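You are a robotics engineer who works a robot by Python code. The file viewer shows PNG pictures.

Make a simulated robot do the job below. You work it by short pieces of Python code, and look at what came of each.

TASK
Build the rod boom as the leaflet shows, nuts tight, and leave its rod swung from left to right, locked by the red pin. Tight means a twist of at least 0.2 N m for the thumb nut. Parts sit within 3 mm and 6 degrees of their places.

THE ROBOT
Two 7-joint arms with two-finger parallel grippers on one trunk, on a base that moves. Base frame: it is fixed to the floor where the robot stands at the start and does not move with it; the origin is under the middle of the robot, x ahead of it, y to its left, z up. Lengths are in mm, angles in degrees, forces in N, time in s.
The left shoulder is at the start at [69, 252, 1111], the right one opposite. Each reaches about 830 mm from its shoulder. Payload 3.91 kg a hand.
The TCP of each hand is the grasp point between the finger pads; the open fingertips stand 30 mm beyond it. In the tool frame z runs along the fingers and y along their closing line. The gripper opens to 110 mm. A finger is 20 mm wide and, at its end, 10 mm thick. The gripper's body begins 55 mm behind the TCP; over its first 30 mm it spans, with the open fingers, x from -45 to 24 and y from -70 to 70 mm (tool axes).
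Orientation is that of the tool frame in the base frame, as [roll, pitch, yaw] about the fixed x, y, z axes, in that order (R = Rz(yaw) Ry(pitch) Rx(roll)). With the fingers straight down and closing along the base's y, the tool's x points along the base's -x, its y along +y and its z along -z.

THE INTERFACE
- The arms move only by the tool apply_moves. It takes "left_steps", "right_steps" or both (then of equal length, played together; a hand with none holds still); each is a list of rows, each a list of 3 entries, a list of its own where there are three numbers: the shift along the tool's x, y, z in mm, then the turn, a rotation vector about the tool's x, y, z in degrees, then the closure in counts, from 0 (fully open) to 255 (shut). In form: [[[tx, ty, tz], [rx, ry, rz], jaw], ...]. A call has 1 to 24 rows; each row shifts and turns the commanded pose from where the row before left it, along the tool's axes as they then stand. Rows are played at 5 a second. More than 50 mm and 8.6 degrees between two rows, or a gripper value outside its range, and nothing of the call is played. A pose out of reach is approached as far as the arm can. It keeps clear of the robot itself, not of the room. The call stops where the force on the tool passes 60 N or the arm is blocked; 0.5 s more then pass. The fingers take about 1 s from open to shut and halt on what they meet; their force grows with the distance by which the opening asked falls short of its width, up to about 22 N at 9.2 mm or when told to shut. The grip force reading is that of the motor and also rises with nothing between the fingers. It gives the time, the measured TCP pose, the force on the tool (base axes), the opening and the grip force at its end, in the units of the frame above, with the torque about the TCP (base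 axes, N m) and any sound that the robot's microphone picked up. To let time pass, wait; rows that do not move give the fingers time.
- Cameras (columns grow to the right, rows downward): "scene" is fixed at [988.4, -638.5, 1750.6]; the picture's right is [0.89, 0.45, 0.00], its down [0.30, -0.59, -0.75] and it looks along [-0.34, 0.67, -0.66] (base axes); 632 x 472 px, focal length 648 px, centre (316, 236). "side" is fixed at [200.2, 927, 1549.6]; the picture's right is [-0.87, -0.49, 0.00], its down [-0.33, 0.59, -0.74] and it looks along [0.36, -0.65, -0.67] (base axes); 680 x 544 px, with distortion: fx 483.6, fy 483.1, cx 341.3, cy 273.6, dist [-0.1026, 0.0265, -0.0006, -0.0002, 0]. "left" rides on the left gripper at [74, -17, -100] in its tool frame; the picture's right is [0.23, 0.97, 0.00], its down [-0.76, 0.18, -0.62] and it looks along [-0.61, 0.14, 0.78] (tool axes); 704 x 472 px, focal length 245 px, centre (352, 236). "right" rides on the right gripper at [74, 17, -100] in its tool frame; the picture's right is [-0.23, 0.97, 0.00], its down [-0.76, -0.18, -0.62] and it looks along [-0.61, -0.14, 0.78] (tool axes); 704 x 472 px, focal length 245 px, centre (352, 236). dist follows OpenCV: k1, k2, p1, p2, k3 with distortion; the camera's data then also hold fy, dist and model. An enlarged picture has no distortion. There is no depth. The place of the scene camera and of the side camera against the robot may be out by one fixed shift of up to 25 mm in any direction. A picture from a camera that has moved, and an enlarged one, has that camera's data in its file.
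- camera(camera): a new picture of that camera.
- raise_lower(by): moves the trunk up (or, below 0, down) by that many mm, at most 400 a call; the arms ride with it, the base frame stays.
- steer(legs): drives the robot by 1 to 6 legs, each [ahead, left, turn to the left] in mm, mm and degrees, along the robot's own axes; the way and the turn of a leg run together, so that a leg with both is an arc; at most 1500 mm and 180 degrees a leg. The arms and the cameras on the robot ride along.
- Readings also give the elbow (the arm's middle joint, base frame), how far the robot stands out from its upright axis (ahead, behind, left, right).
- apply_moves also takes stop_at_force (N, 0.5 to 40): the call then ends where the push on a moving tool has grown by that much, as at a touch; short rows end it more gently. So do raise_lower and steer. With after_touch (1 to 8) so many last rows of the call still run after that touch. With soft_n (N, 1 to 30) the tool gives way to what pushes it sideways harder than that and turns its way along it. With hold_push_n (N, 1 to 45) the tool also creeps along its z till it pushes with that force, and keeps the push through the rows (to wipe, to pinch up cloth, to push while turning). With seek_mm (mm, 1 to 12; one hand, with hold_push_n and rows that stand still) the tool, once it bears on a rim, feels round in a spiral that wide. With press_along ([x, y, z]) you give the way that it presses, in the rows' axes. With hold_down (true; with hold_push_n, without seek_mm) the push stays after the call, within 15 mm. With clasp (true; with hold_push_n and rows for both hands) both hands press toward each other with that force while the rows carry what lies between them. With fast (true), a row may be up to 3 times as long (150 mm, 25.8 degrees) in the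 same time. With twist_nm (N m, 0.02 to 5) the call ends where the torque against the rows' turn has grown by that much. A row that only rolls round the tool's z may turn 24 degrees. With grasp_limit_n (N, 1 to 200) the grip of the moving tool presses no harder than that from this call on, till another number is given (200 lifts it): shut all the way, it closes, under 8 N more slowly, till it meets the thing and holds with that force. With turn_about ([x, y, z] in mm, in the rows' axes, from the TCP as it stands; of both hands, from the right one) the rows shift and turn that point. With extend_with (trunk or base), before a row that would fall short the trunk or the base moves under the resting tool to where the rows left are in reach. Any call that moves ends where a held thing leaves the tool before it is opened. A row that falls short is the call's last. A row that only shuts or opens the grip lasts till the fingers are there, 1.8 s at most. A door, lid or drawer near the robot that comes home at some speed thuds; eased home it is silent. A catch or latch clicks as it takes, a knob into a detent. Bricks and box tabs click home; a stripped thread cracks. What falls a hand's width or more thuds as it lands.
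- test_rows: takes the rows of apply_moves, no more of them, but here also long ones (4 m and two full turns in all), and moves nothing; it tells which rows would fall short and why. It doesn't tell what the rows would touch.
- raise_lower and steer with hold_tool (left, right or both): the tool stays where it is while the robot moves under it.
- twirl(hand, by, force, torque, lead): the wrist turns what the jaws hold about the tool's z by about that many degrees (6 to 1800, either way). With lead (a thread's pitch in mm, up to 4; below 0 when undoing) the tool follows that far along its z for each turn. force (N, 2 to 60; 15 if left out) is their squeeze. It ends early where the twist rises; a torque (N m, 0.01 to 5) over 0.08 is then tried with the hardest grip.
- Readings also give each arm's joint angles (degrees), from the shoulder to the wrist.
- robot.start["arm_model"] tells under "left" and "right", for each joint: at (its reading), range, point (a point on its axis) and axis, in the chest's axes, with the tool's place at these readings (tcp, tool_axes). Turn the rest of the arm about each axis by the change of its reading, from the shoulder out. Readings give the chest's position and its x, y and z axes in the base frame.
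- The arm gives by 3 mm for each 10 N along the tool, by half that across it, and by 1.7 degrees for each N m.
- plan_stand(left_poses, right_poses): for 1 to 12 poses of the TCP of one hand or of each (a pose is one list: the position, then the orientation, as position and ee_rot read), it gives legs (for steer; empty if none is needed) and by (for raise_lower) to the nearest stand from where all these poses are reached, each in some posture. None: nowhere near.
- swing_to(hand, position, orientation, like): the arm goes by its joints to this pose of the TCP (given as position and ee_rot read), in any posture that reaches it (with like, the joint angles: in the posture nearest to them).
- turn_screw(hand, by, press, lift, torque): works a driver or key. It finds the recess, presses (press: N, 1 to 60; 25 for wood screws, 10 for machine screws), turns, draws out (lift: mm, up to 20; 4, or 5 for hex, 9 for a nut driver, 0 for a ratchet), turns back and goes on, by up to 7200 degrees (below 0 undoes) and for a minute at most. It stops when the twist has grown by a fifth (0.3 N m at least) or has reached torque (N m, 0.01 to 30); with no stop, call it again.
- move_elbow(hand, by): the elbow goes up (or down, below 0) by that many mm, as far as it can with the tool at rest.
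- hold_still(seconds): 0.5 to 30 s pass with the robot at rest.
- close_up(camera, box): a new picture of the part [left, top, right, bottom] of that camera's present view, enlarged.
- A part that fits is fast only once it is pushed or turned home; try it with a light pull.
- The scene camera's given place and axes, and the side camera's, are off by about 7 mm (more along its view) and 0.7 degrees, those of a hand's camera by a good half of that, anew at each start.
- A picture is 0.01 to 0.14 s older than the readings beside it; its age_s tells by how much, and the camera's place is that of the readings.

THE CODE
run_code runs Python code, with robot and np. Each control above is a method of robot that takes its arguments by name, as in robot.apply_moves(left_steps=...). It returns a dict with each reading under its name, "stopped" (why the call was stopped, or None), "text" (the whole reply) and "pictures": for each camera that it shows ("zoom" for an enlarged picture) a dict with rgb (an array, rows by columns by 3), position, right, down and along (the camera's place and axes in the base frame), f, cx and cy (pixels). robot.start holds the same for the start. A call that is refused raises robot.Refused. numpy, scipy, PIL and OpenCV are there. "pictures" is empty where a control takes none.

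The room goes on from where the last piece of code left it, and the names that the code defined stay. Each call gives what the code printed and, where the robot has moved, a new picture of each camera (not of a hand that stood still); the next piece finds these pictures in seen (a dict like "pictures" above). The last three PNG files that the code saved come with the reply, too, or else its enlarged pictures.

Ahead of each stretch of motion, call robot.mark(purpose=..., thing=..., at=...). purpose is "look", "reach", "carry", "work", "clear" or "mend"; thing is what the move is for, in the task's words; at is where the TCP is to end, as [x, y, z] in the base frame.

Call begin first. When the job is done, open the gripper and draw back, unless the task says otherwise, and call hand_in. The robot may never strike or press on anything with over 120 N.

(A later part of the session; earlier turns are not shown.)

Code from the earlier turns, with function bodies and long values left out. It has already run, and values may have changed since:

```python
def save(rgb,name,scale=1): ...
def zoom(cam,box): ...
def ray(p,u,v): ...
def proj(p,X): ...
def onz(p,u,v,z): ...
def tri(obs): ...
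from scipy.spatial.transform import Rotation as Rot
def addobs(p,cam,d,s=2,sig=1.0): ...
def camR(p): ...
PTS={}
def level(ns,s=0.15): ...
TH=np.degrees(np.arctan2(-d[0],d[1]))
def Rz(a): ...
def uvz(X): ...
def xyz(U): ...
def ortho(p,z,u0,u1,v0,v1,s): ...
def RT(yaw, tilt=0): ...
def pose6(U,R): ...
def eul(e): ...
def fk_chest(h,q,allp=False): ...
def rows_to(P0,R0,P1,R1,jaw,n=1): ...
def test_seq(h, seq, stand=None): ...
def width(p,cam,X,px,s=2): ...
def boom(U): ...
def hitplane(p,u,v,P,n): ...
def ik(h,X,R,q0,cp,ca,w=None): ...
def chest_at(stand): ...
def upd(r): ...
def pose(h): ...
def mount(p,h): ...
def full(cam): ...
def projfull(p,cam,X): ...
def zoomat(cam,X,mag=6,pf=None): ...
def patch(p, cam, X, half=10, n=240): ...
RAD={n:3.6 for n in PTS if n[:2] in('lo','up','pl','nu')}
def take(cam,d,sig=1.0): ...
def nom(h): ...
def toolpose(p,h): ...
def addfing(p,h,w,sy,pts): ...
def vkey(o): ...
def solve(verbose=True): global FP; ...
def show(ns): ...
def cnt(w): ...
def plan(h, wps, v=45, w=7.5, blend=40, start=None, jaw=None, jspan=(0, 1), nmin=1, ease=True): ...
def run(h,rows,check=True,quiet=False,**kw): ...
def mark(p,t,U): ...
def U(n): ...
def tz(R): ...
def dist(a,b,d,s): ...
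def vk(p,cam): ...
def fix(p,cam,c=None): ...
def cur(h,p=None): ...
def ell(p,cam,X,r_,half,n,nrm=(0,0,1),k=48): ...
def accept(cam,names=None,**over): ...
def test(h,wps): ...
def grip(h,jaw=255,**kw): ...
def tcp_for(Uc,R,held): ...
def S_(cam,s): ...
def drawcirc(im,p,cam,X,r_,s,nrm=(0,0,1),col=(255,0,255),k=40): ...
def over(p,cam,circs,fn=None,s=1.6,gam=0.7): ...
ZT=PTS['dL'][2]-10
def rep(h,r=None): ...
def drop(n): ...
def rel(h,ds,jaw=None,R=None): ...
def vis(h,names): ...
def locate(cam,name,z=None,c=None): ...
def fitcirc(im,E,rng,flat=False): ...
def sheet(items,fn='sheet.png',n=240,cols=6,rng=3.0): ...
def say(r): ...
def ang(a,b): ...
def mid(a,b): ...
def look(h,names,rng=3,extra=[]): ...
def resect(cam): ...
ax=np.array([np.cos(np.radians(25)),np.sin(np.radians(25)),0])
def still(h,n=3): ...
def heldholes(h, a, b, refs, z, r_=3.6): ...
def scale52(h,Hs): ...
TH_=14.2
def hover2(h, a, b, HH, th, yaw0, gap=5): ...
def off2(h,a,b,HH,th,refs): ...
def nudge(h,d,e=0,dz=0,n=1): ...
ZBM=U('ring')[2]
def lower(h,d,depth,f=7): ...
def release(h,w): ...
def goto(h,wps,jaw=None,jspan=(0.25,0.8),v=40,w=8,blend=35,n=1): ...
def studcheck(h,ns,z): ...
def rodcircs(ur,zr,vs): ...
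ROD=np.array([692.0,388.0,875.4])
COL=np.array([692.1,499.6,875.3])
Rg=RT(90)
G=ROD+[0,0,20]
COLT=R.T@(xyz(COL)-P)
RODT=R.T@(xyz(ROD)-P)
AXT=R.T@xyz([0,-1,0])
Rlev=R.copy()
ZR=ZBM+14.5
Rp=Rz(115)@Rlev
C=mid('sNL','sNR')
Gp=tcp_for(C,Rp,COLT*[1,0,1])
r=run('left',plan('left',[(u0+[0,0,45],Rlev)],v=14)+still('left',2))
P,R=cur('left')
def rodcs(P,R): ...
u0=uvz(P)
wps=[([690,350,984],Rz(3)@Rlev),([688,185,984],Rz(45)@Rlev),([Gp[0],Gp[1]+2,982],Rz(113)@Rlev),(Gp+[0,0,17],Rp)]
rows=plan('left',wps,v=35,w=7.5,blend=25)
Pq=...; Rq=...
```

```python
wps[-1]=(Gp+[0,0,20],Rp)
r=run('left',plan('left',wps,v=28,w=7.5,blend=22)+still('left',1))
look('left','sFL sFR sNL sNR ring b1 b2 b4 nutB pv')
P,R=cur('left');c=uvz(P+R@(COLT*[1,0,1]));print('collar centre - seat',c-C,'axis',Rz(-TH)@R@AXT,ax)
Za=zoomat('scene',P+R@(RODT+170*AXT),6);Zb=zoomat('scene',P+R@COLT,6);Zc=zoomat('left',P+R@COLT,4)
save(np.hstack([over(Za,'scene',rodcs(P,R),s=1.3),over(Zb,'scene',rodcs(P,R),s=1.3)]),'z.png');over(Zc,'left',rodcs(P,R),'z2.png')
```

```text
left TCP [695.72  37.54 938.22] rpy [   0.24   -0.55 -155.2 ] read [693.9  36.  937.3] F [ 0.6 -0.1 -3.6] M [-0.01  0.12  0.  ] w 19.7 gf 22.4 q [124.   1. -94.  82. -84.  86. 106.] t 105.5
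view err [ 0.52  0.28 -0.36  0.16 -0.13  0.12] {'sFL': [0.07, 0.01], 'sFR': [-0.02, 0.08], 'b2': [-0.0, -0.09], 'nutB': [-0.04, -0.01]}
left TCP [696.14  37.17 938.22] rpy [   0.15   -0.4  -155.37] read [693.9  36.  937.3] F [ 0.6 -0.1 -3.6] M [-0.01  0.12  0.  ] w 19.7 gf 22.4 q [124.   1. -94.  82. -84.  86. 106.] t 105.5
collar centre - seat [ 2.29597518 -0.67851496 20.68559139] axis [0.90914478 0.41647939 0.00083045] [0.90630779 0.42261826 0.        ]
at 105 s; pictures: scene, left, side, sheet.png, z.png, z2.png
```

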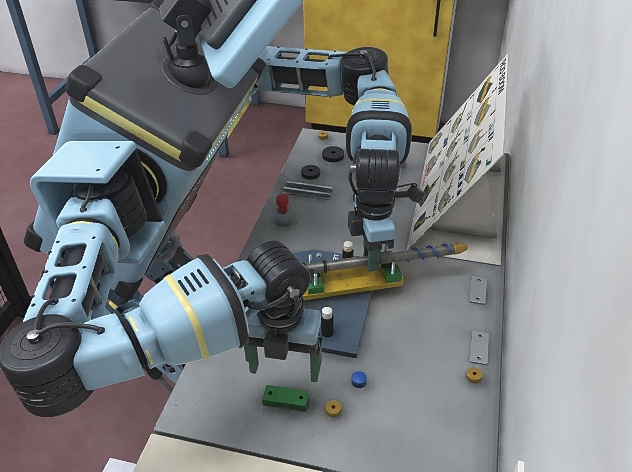

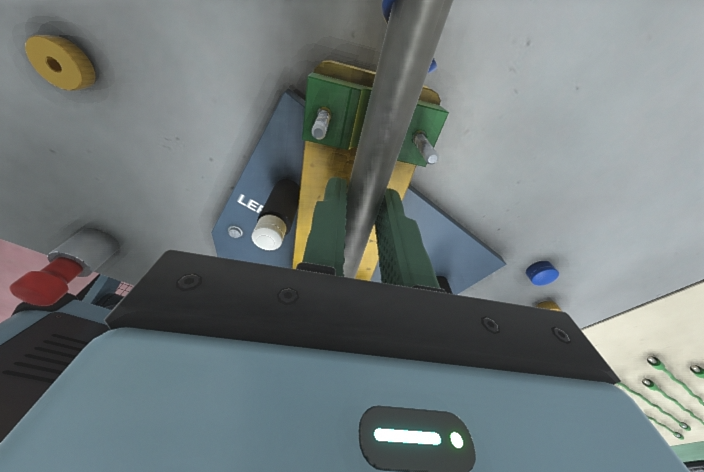

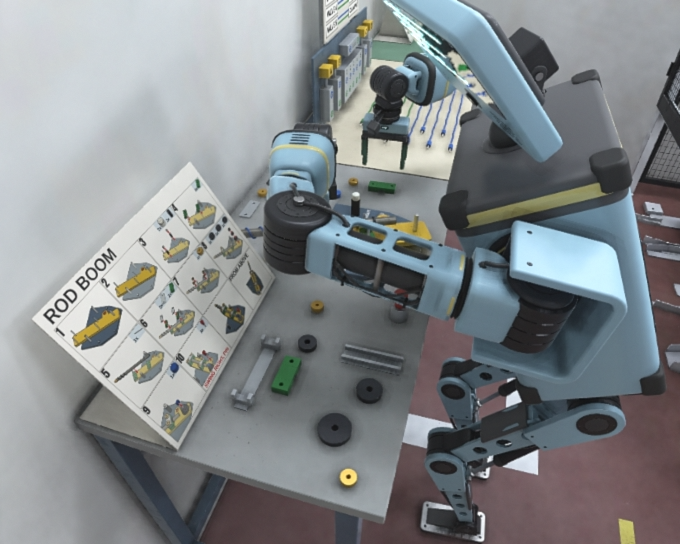

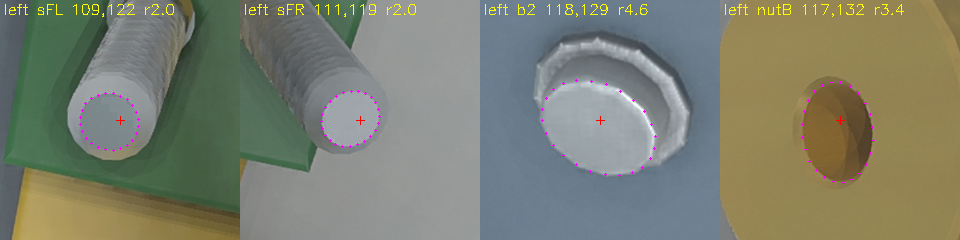

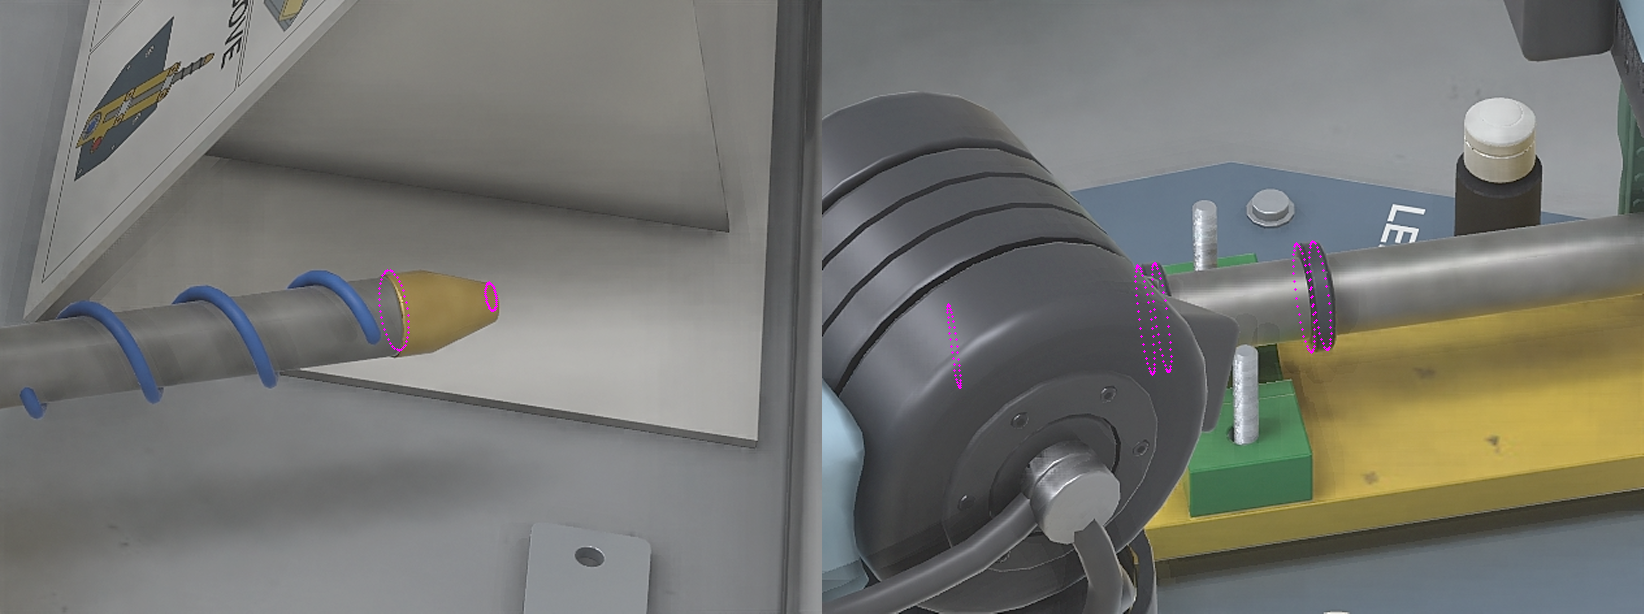

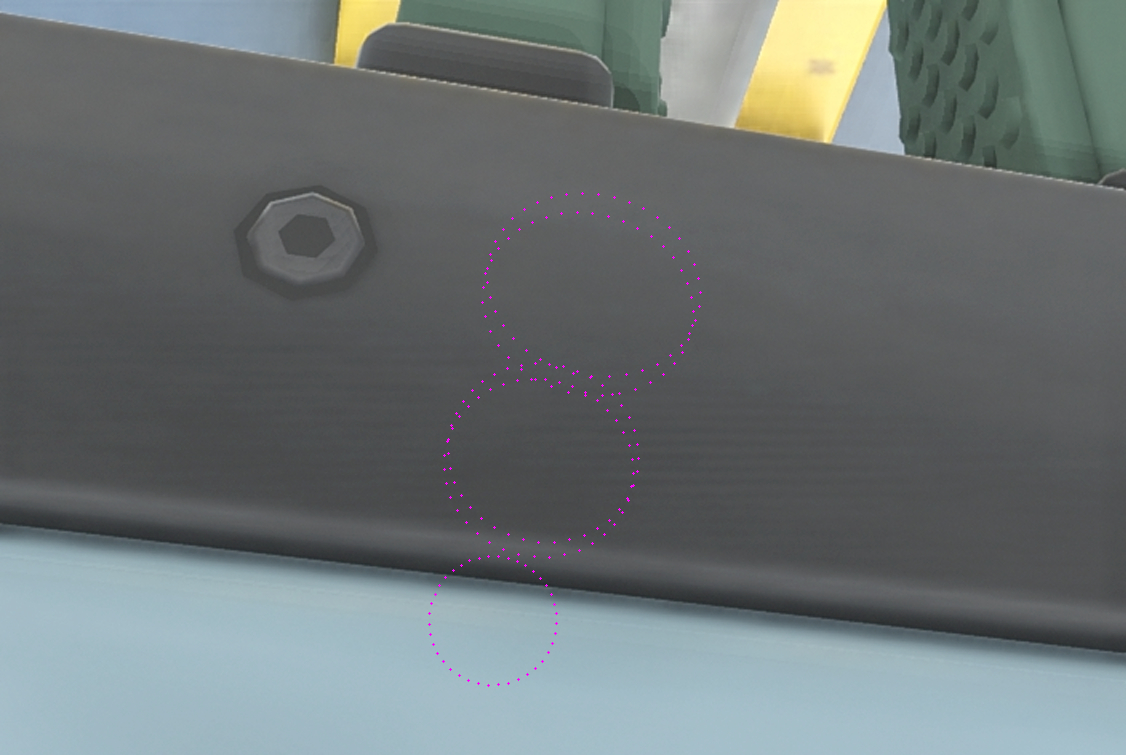

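```python
R1=Rz(0.39)@R;rows=rows_to(P,R,P+xyz([-3.4,0.95,-2.5]),R1,255)+rel('left',[[0,0,-3]]+[[0,0,-3.3]]*5,R=R1)
r=run('left',rows,stop_at_force=7)
look('left','sFL sFR b2 nutB')
P,R=cur('left');c=uvz(P+R@(COLT*[1,0,1]));print('collar centre - seat',c-C,'axis',Rz(-TH)@R@AXT,ax)
Zb=zoomat('scene',xyz([660,20,900]),5);save(Zb['rgb'],'z.png',2)
```

```text
left TCP [691.1   38.02 920.91] rpy [   0.56   -0.25 -155.11] read [690.5  38.1 920.9] F [ 0.3 -0.1 -2. ] M [0.   0.01 0.03] w 19.7 gf 22.1 q [123.   1. -95.  83. -85.  85. 107.] t 107.8
  STOP stopped in row 7 (left hand): the force on the tool changed by as much as was asked; the commanded pose now lies on the row's line, as far along as the tool got {'stopped in row 7 (left hand)': "the force on the tool changed by as much as was asked; the commanded pose now lies on the row's line, as far along as the tool got"}
view err [ 0.33 -1.03  0.26 -0.01  0.02 -0.17] {'sFL': [0.03, -0.06], 'sFR': [-0.0, -0.01], 'b2': [-0.0, -0.01], 'nutB': [-0.02, 0.08]}
left TCP [691.75  37.84 919.79] rpy [   0.46   -0.31 -154.93] read [690.5  38.1 920.9] F [ 0.3 -0.1 -2. ] M [0.   0.01 0.03] w 19.7 gf 22.1 q [123.   1. -95.  83. -85.  85. 107.] t 107.8
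collar centre - seat [-1.66275789 -0.86129125  2.07261056] axis [0.90591921 0.42344355 0.00243889] [0.90630779 0.42261826 0.        ]
at 108 s; pictures: scene, left, side, sheet.png, z.png
```

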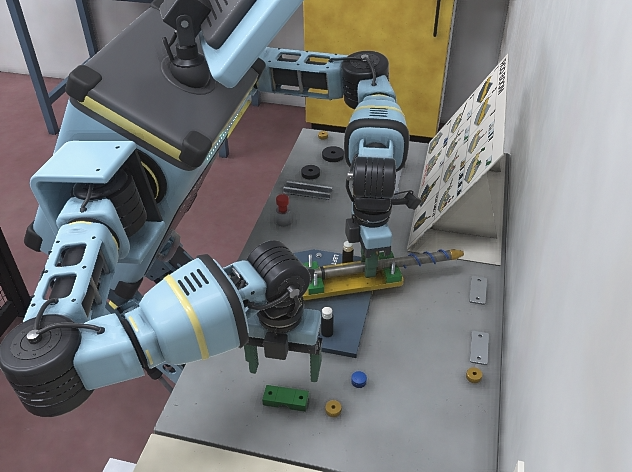

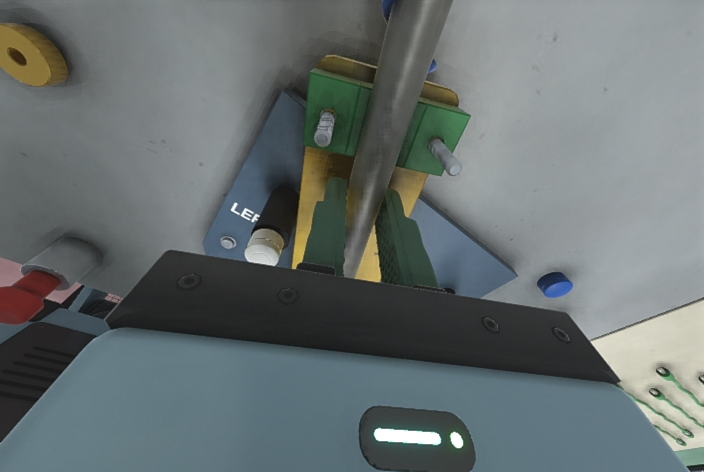

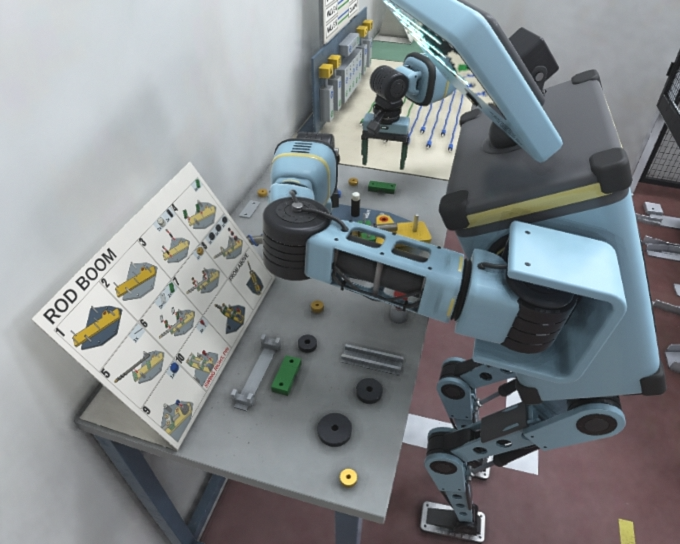

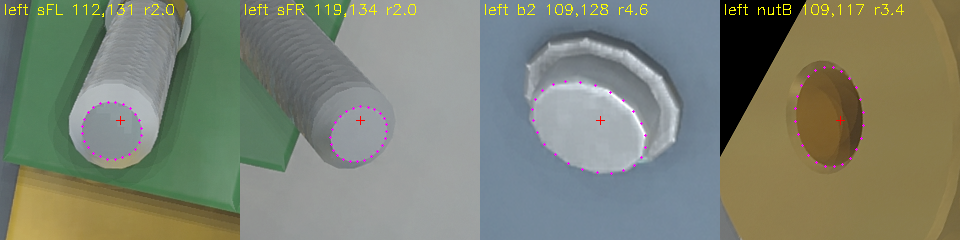

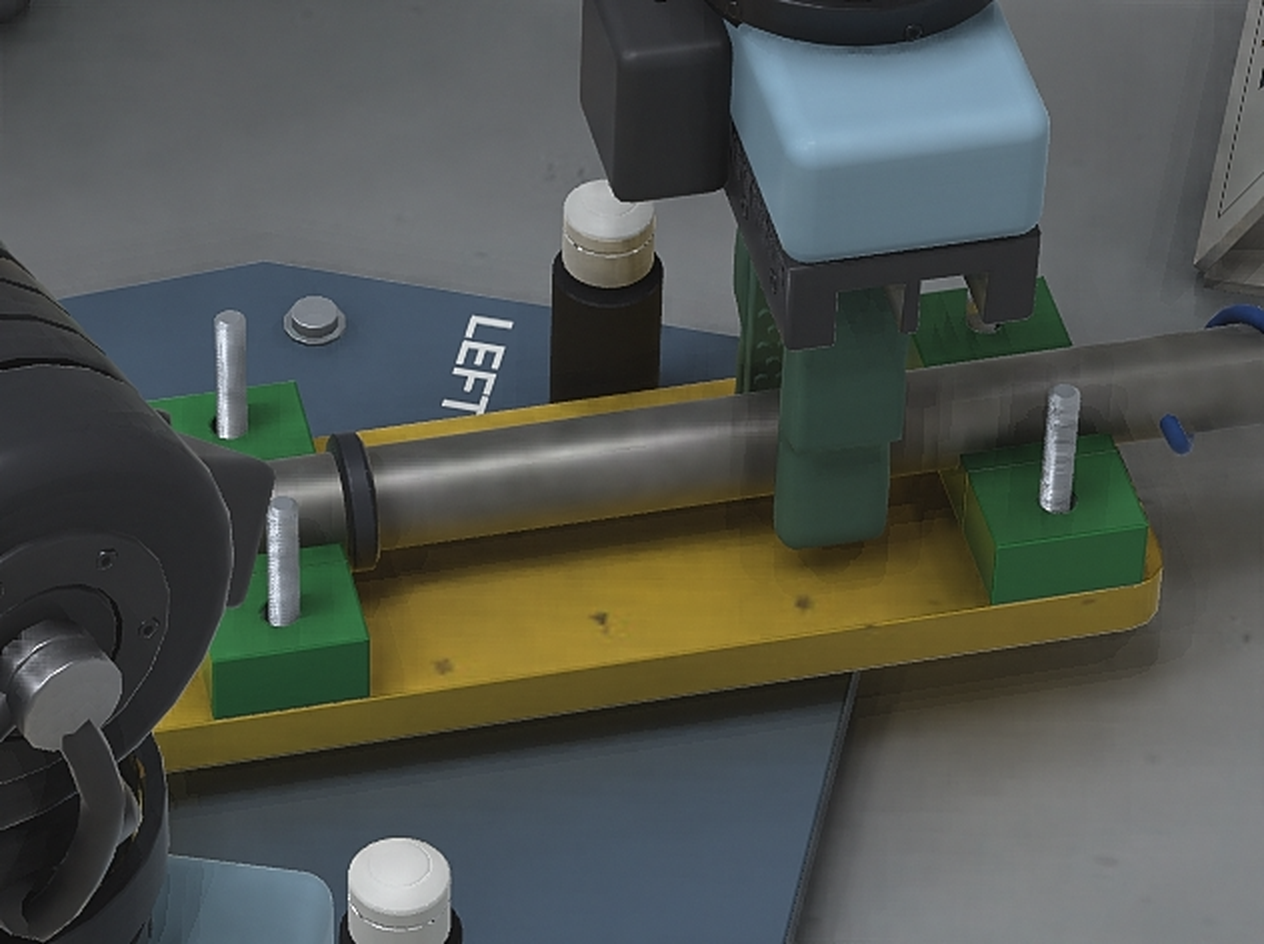

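```python
r=run('left',rel('left',[list(1.1*ax+[0,0,-0.8])])+still('left',1))
release('left',34)
P,R=cur('left');u0=uvz(P)
Rg=RT(ang('upBm','upBp')-90);G=mid('upBm','upBp');G[2]=ZT+32.5;H=G+[0,0,34]
mark('reach','upper saddle',G)
wps=[(u0+[0,0,58],R),([670,180,985],RT(120)),(H+[0,-15,50],RT(12)),(H,Rg)]
rows=plan('left',wps,v=42,w=8.5,blend=30,jaw=cnt(84),jspan=(0.3,0.8));print(len(rows),test('left',wps))
```

```text
left TCP [692.38  39.57 918.53] rpy [   0.71   -0.24 -154.94] read [692.   37.3 919.8] F [-0.7 -1.7  0.3] M [-0.03 -0.01 -0.02] w 19.7 gf 22.0 q [123.   1. -95.  83. -86.  84. 107.] t 108.3
28 every row is in reach
at 109 s; pictures: scene, left, side
```

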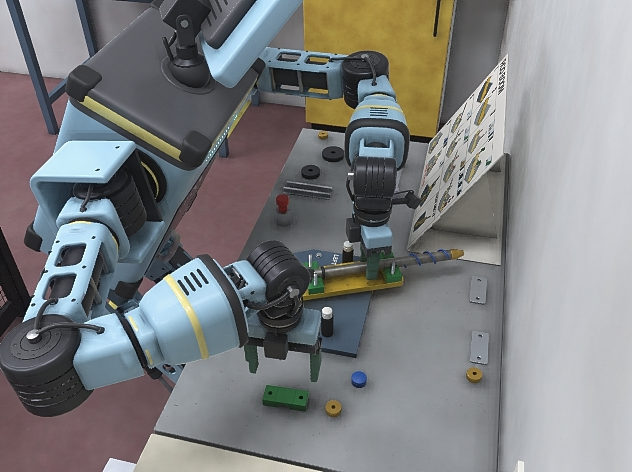

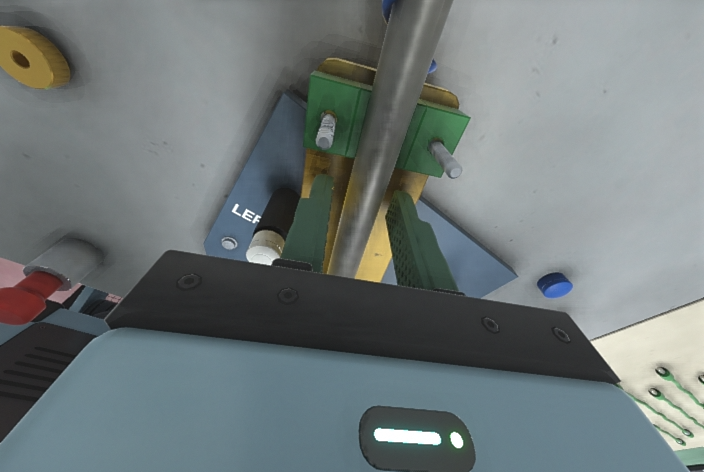

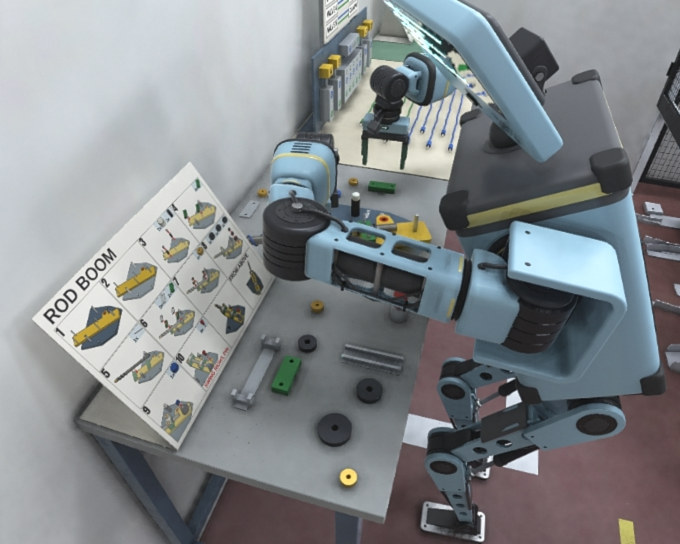

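```python
Rg=RT(ang('upBm','upBp')+90)
r=goto('left',[(u0+[0,0,66],R),(H+[0,-25,52],Rg),(H,Rg)],v=40,blend=30,jaw=cnt(84),jspan=(0.3,0.8))
look('left','upBm upBp dS dM dL nutB nutC')
Z2=zoomat('side',xyz([660,20,900]),5);save(Z2['rgb'],'z.png',1.8)
```

```text
left TCP [636.11 389.27 919.23] rpy [   0.04   -0.01 -179.6 ] read [634.5 387.8 918.7] F [-0.5 -0.3  0.7] M [-0.03 -0.01  0.  ] w 84.2 gf 0.1 q [122.  63. -94. 125. -90.  88.  63.] t 112.3
view err [ 0.99  0.64  0.9  -0.01 -0.03  0.02] {'upBm': [0.07, 0.05], 'upBp': [-0.03, -0.06], 'dS': [0.0, 0.05], 'nutB': [-0.03, -0.03]}
left TCP [634.94 387.9  918.94] rpy [   0.02   -0.03 -179.63] read [634.5 387.8 918.7] F [-0.5 -0.3  0.7] M [-0.03 -0.01  0.  ] w 84.2 gf 0.1 q [122.  63. -94. 125. -90.  88.  63.] t 112.3
at 112 s; pictures: scene, left, side, sheet.png, z.png
```

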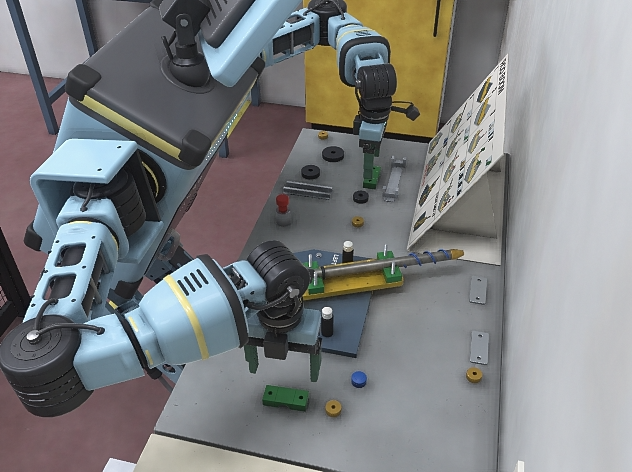

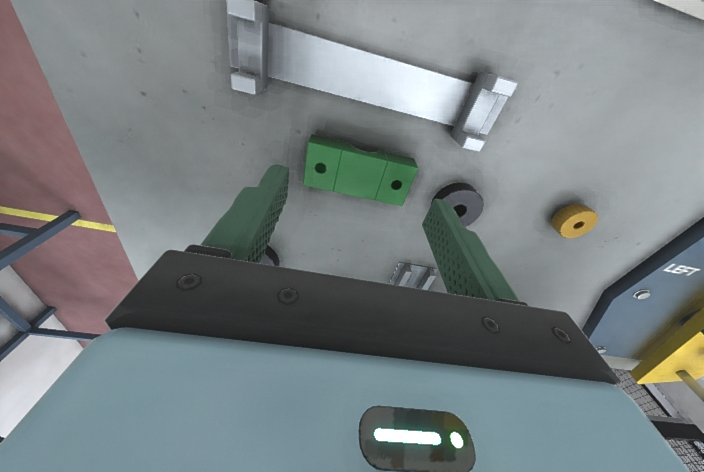

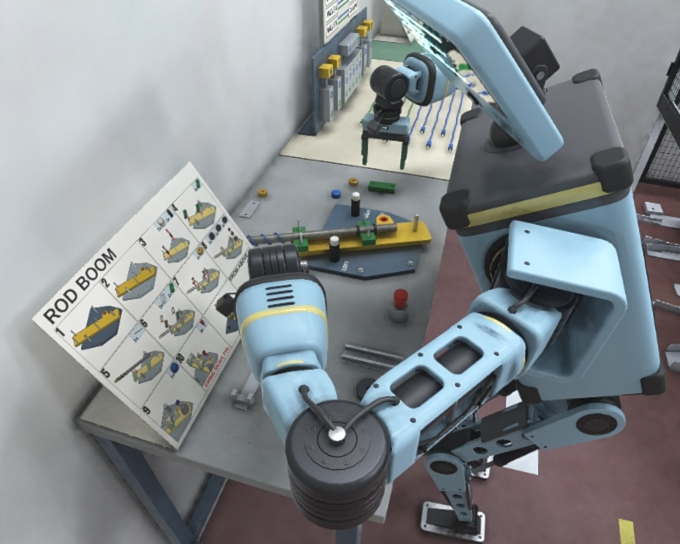

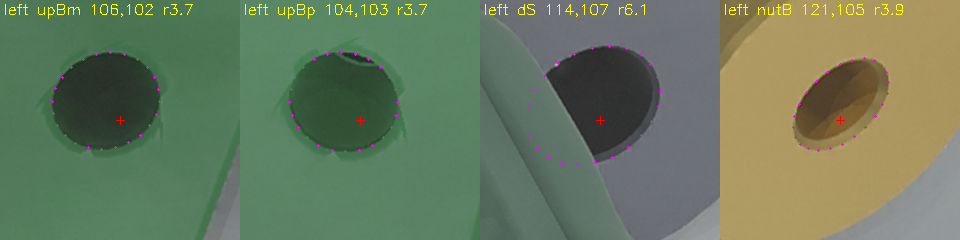

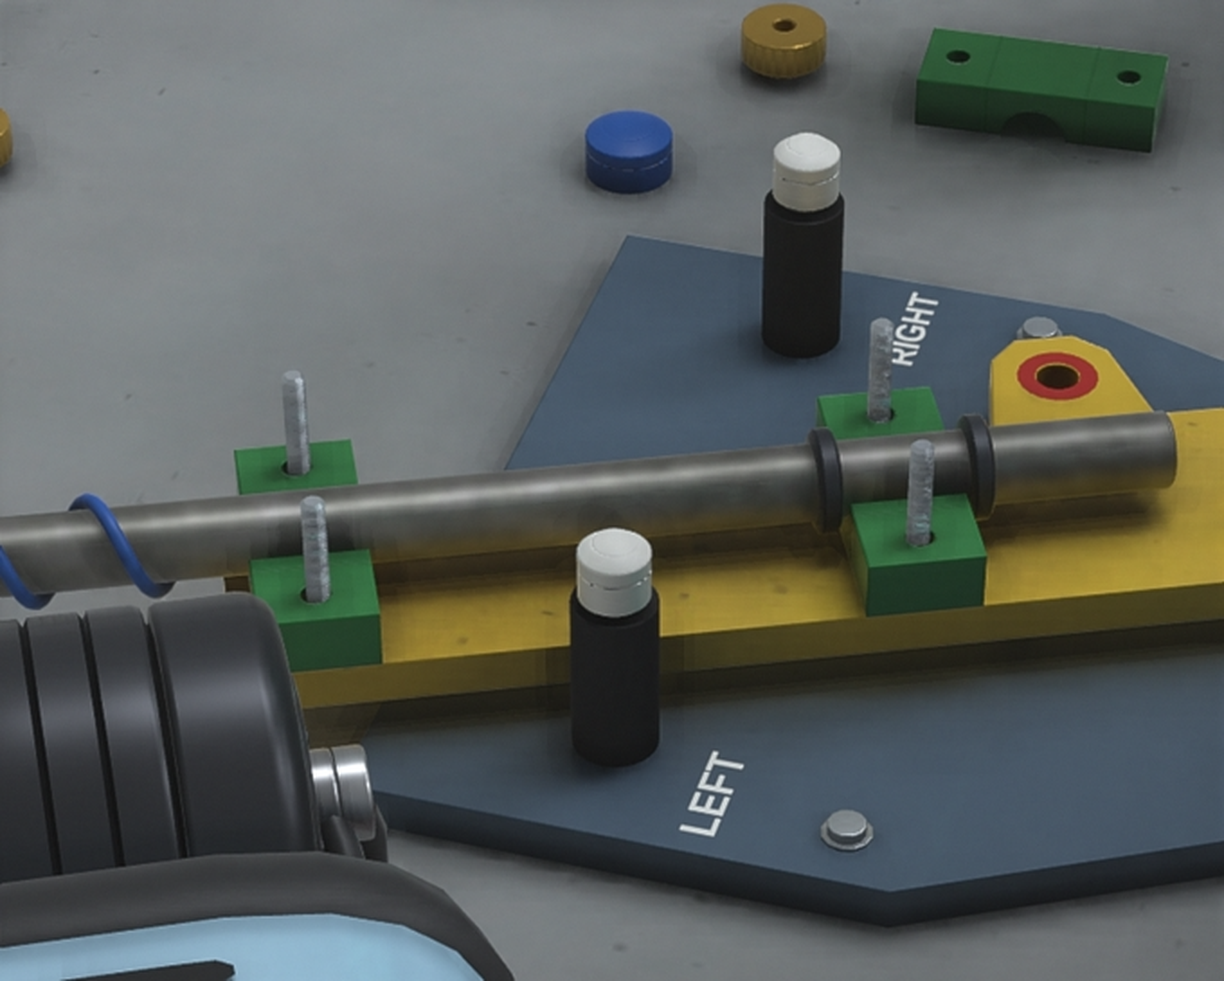

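```python
sheet(S_('side','sFL sFR sNL sNR ring')+S_('scene','sFL sFR sNL sNR'),fn='a.png',rng=2,cols=9,n=160)
r=run('left',plan('left',[(G,Rg)],v=8),stop_at_force=5)
assert not r['stopped']
r=grip('left');assert 68<r['left_grip_width']<73
HH=scale52('left',heldholes('left','upBm','upBp','nutB dS',PTS['upBm'][2]))
```

```text
left TCP [637.57 389.83 883.6 ] rpy [ -0.05  -0.21 179.97] read [637.2 388.5 883.8] F [-0.4  0.8 -0.5] M [ 0.02  0.01 -0.01] w 84.2 gf 0.1 q [117.  62. -96. 124. -94.  84.  62.] t 114.2
left TCP [637.57 389.73 883.58] rpy [ -0.05  -0.2  179.96] read [637.2 388.5 883.8] F [-0.1  0.  -0.4] M [ 0.01 -0.    0.  ] w 71.3 gf 21.7 q [117.  62. -96. 124. -94.  84.  62.] t 115.2
  STOP None {'left_mean force': [-0.17, 0.09, 0.25]}
view err [ 0.99 -0.09 -0.25  0.    0.01  0.01] {'nutB': [-0.0, 0.02], 'dS': [0.01, -0.02]}
holes in tool [[-0.33, -26.05, 17.76], [-0.21, 25.8, 17.74]] spacing 51.85
at 115 s; pictures: scene, left, side, a.png, sheet.png
```

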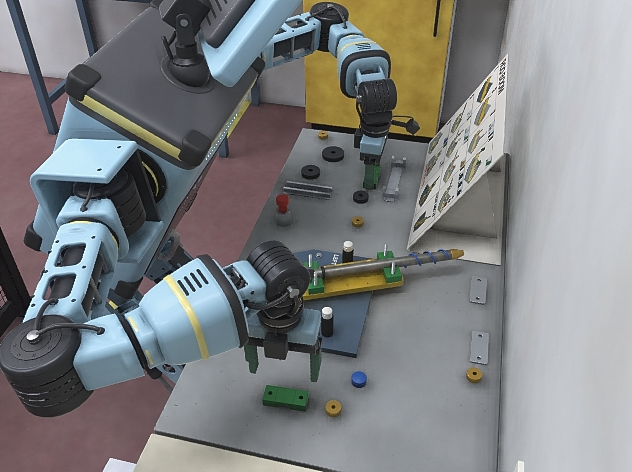

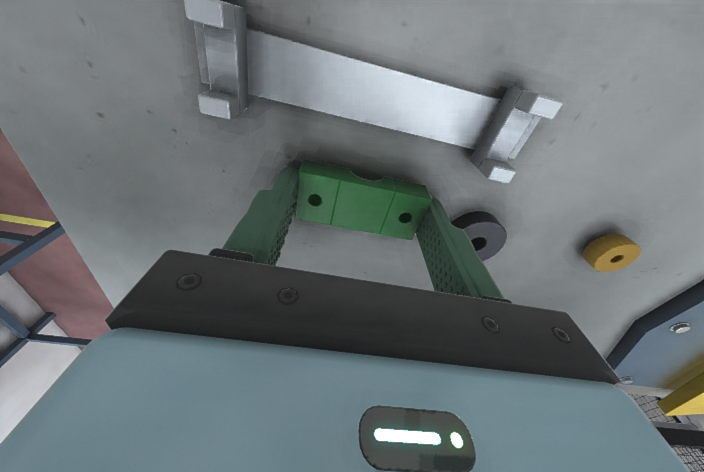

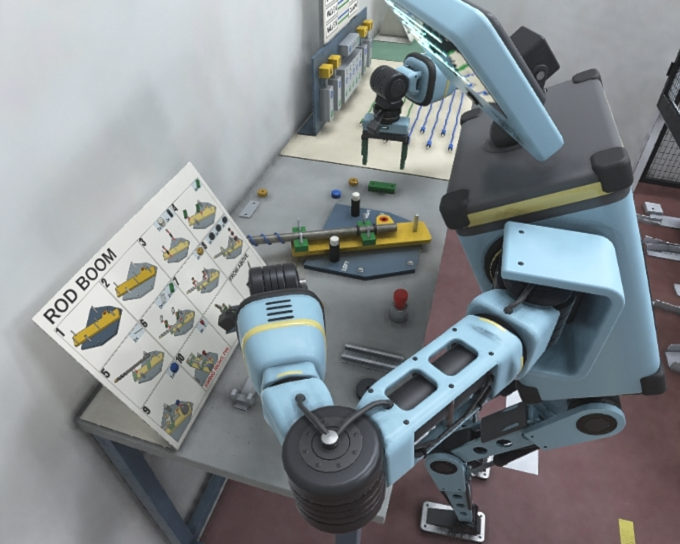

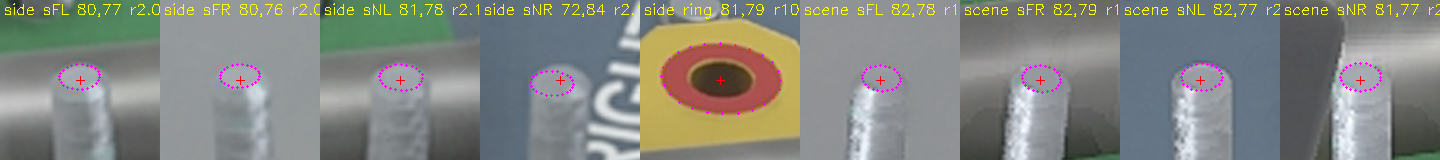

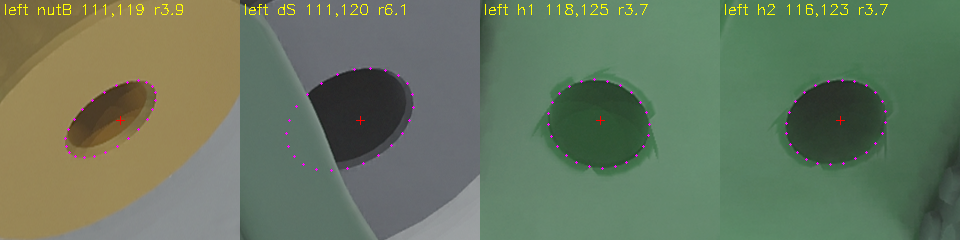

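```python
Hp,Rp=hover2('left','sFR','sFL',HH,TH_,205);P,R=cur('left');u0=uvz(P)
mark('carry','upper saddle to the far studs',Hp+[0,0,-34])
r=goto('left',[(u0+[0,-20,88],R),(Hp+[-3,12,24],Rp),(Hp,Rp)],v=42,n=2)
for n,p in(('capL','pL'),('capR','pR')): PTS[n]=PTS[p]+[0,0,5.3];RAD[n]=9.0
d,e=off2('left','sFR','sFL',HH,TH_,'nutB b2 dS nutA capL capR pl2m nutD')
studcheck('left',('sFL','sFR'),ZBM+14.2)
```

```text
left TCP [729.    56.33 963.6 ] rpy [  -0.09    0.04 -155.5 ] read [728.5  54.7 965.1] F [ 0.7 -0.3  0.3] M [ 0.02  0.01 -0.01] w 71.3 gf 22.4 q [125.   2. -92.  76. -83.  90.  99.] t 118.2
  STOP None {'left_mean force': [0.29, 0.23, -0.61]}
view err [ 0.06  0.74 -0.96 -0.    0.02 -0.03] {'nutB': [-0.0, 0.01], 'pl2m': [0.0, -0.01]}
left TCP [728.81  56.32 964.87] rpy [  -0.07    0.02 -155.46] read [728.5  54.7 965.1] F [ 0.7 -0.3  0.3] M [ 0.02  0.01 -0.01] w 71.3 gf 22.4 q [125.   2. -92.  76. -83.  90.  99.] t 118.2
holes now [[-0.42, -26.06, 17.96], [-0.3, 25.87, 17.94]]
offsets [-0.29  1.32  4.83] [-0.62  1.29  4.72]
shift [ 0.45 -1.3  -4.77] turn 0.34
at 118 s; pictures: scene, left, side, sheet.png, z.png
```

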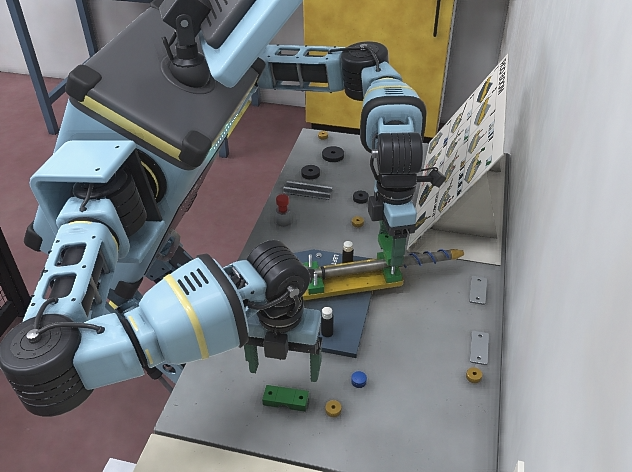

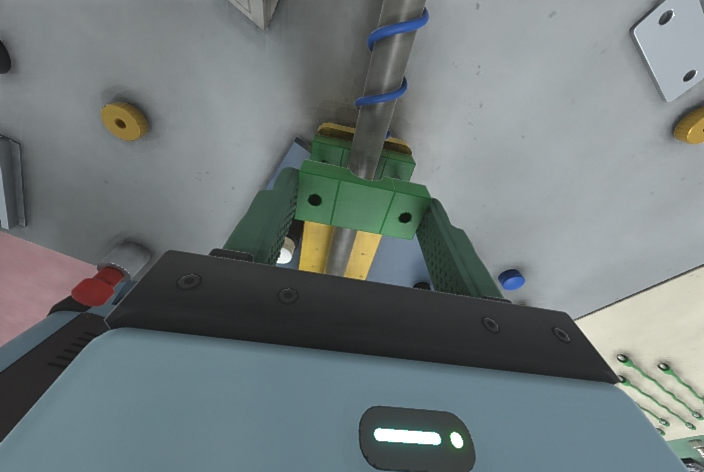

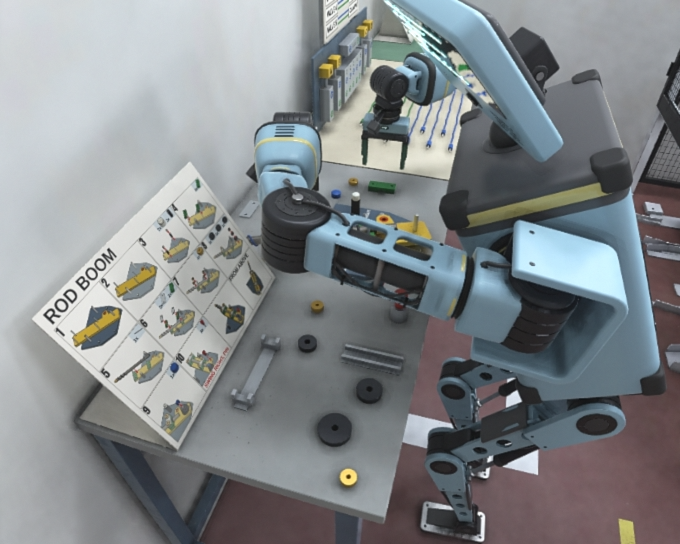

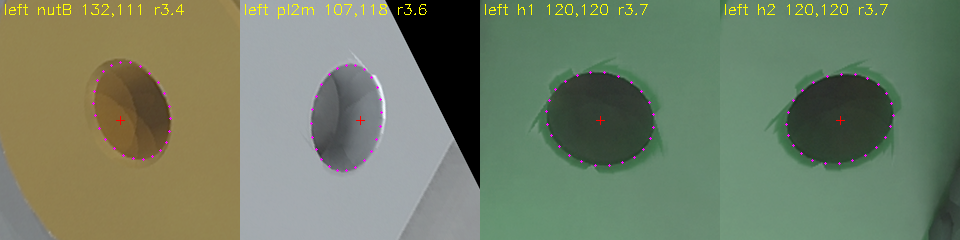

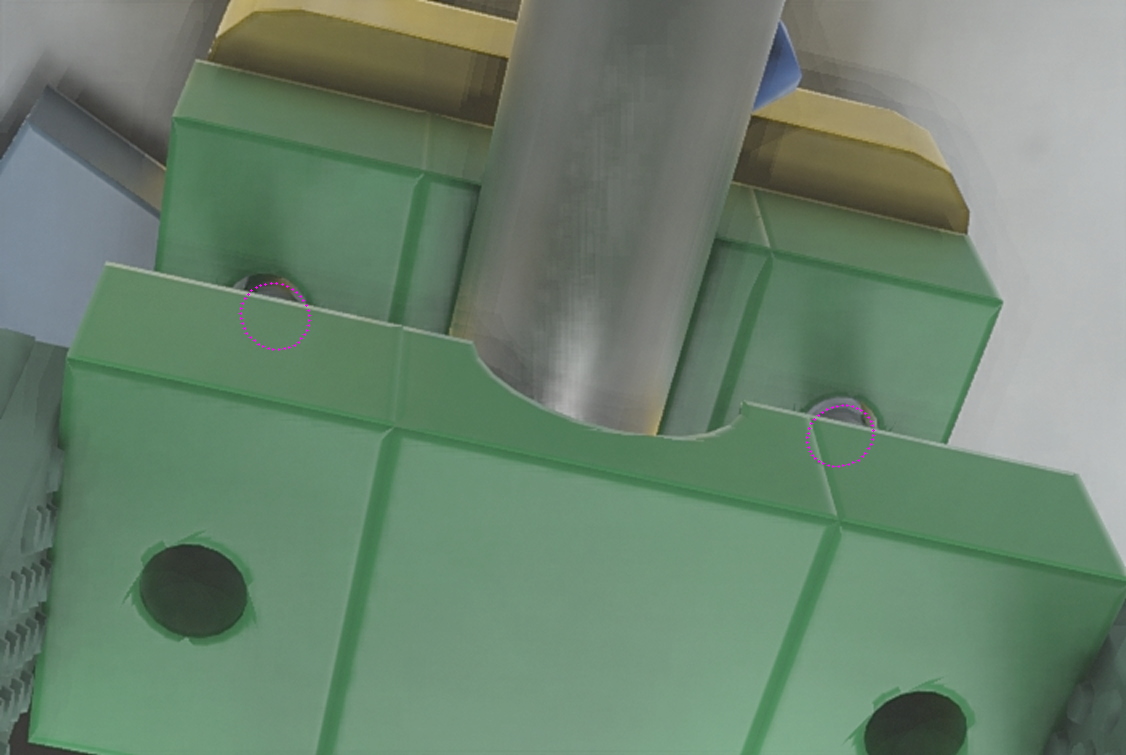

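```python
r=nudge('left',d,e,-2.0)
sheet(S_('left','nutB pl2m pl2p cFL blue'),fn='a.png')
```

```text
at 119 s; pictures: scene, side, a.png
```

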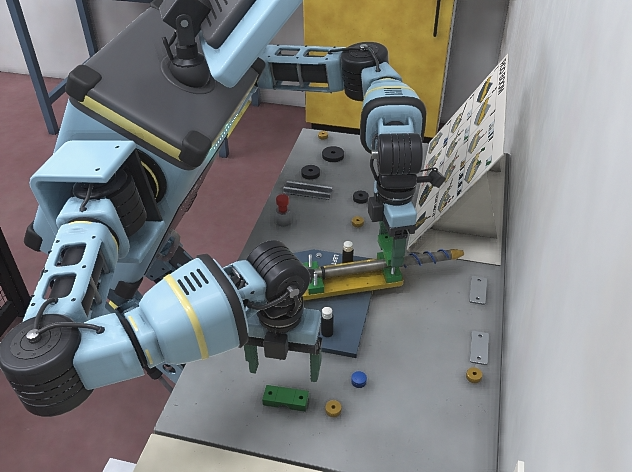

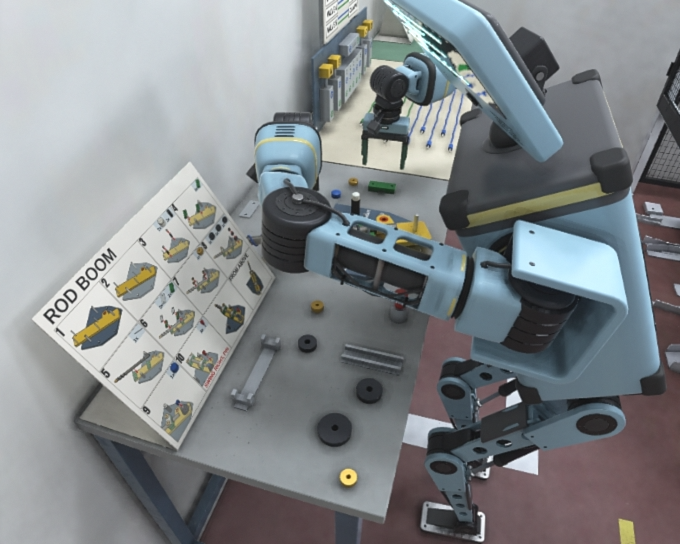

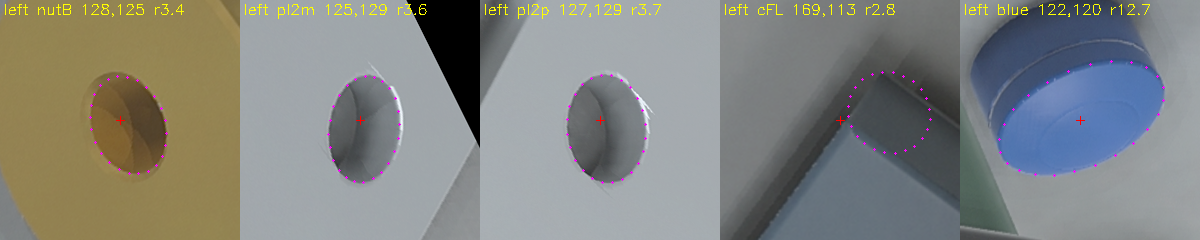

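```python
accept('left','nutB pl2m pl2p blue',cFL=(126,125));resect('left')
def offnow(h,a,b,HH,th):
    P,R=cur(h);W=[uvz(P+R@(x+[0,0,th])) for x in HH];S=[U(a),U(b)]
    if np.linalg.norm(W[0]-S[0])>np.linalg.norm(W[0]-S[1]): S=S[::-1]
    print('offsets',(W[0]-S[0]).round(2),(W[1]-S[1]).round(2));return (S[0]+S[1]-W[0]-W[1])/2
d=offnow('left','sFR','sFL',HH,TH_)
if np.hypot(d[0],d[1])<1.0:
    r=lower('left',d,-d[2]+U('sNL')[2]-ZBM-14.2-0.5)
    P,R=cur('left');print('bottom over boom',(P+R@HH.mean(0))[2]-TH_-ZBM)
```

```text
view err [-0.27 -0.34 -0.48 -0.02  0.02 -0.01] {'nutB': [-0.0, -0.0], 'pl2m': [-0.0, -0.11], 'pl2p': [-0.01, -0.09], 'blue': [-0.2, 0.16], 'cFL': [0.28, 0.06]}
offsets [-0.28  0.15  4.23] [-0.2   0.3   4.08]
left TCP [728.82  54.14 935.4 ] rpy [  -0.23    0.07 -154.92] read [728.9  53.9 935.1] F [-0.2  0.6  1.9] M [ 0.07  0.03 -0.02] w 71.3 gf 21.7 q [123.   2. -94.  76. -85.  88. 100.] t 121.2
  STOP stopped in row 9 (left hand): the force on the tool changed by as much as was asked; the commanded pose now lies on the row's line, as far along as the tool got {'stopped in row 9 (left hand)': "the force on the tool changed by as much as was asked; the commanded pose now lies on the row's line, as far along as the tool got"}
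bottom over boom 19.297662129924106
at 121 s; pictures: scene, left, side
```

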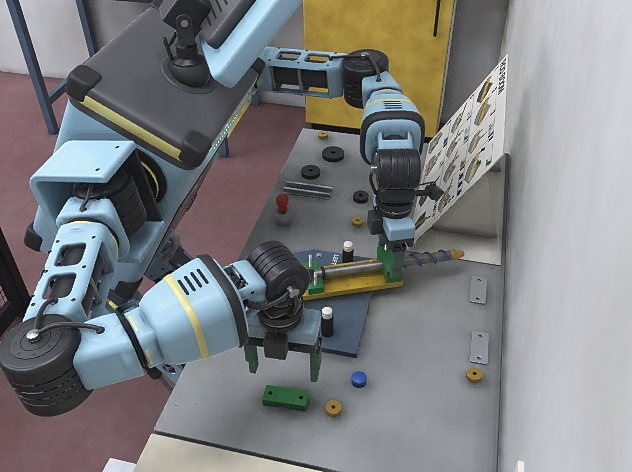

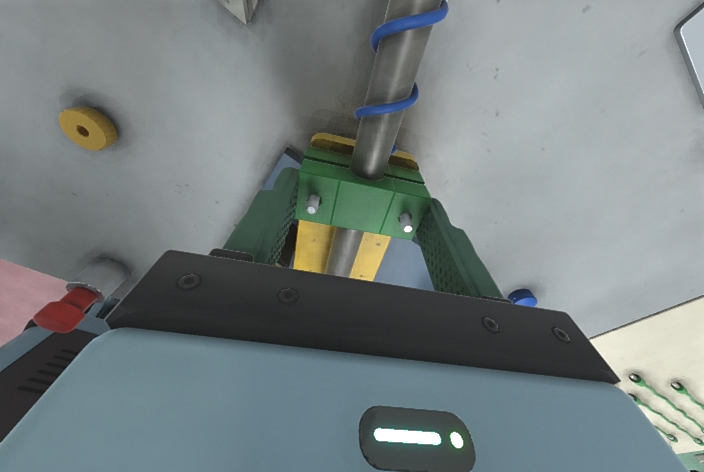

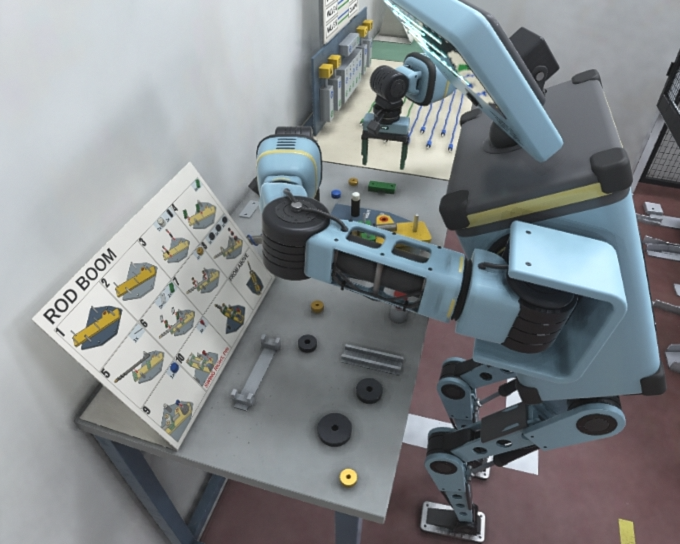

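```python
look('left','nutB sFL sFR blue')
P,R=cur('left');print('bottom over boom',(P+R@HH.mean(0))[2]-TH_-ZBM)
Z=zoomat('left',xyz(mid('sFL','sFR')+15*ax+[0,0,-25]),5);Z2=zoomat('scene',xyz(mid('sFL','sFR')+[0,0,-25]),6)
save(np.hstack([over(Z,'left',[],s=1.3),over(Z2,'scene',[],s=1.3)]),'z.png')
```

```text
view err [ 0.39 -0.8   0.19 -0.    0.01 -0.03] {'nutB': [-0.01, 0.03], 'sFL': [0.02, -0.06], 'sFR': [-0.0, 0.02]}
left TCP [729.2   54.39 934.69] rpy [  -0.23    0.07 -154.92] read [728.9  53.9 935.1] F [-0.2  0.6  1.9] M [ 0.07  0.03 -0.02] w 71.3 gf 21.7 q [123.   2. -94.  76. -85.  88. 100.] t 121.2
bottom over boom 18.584931192467025
at 121 s; pictures: sheet.png, z.png
```

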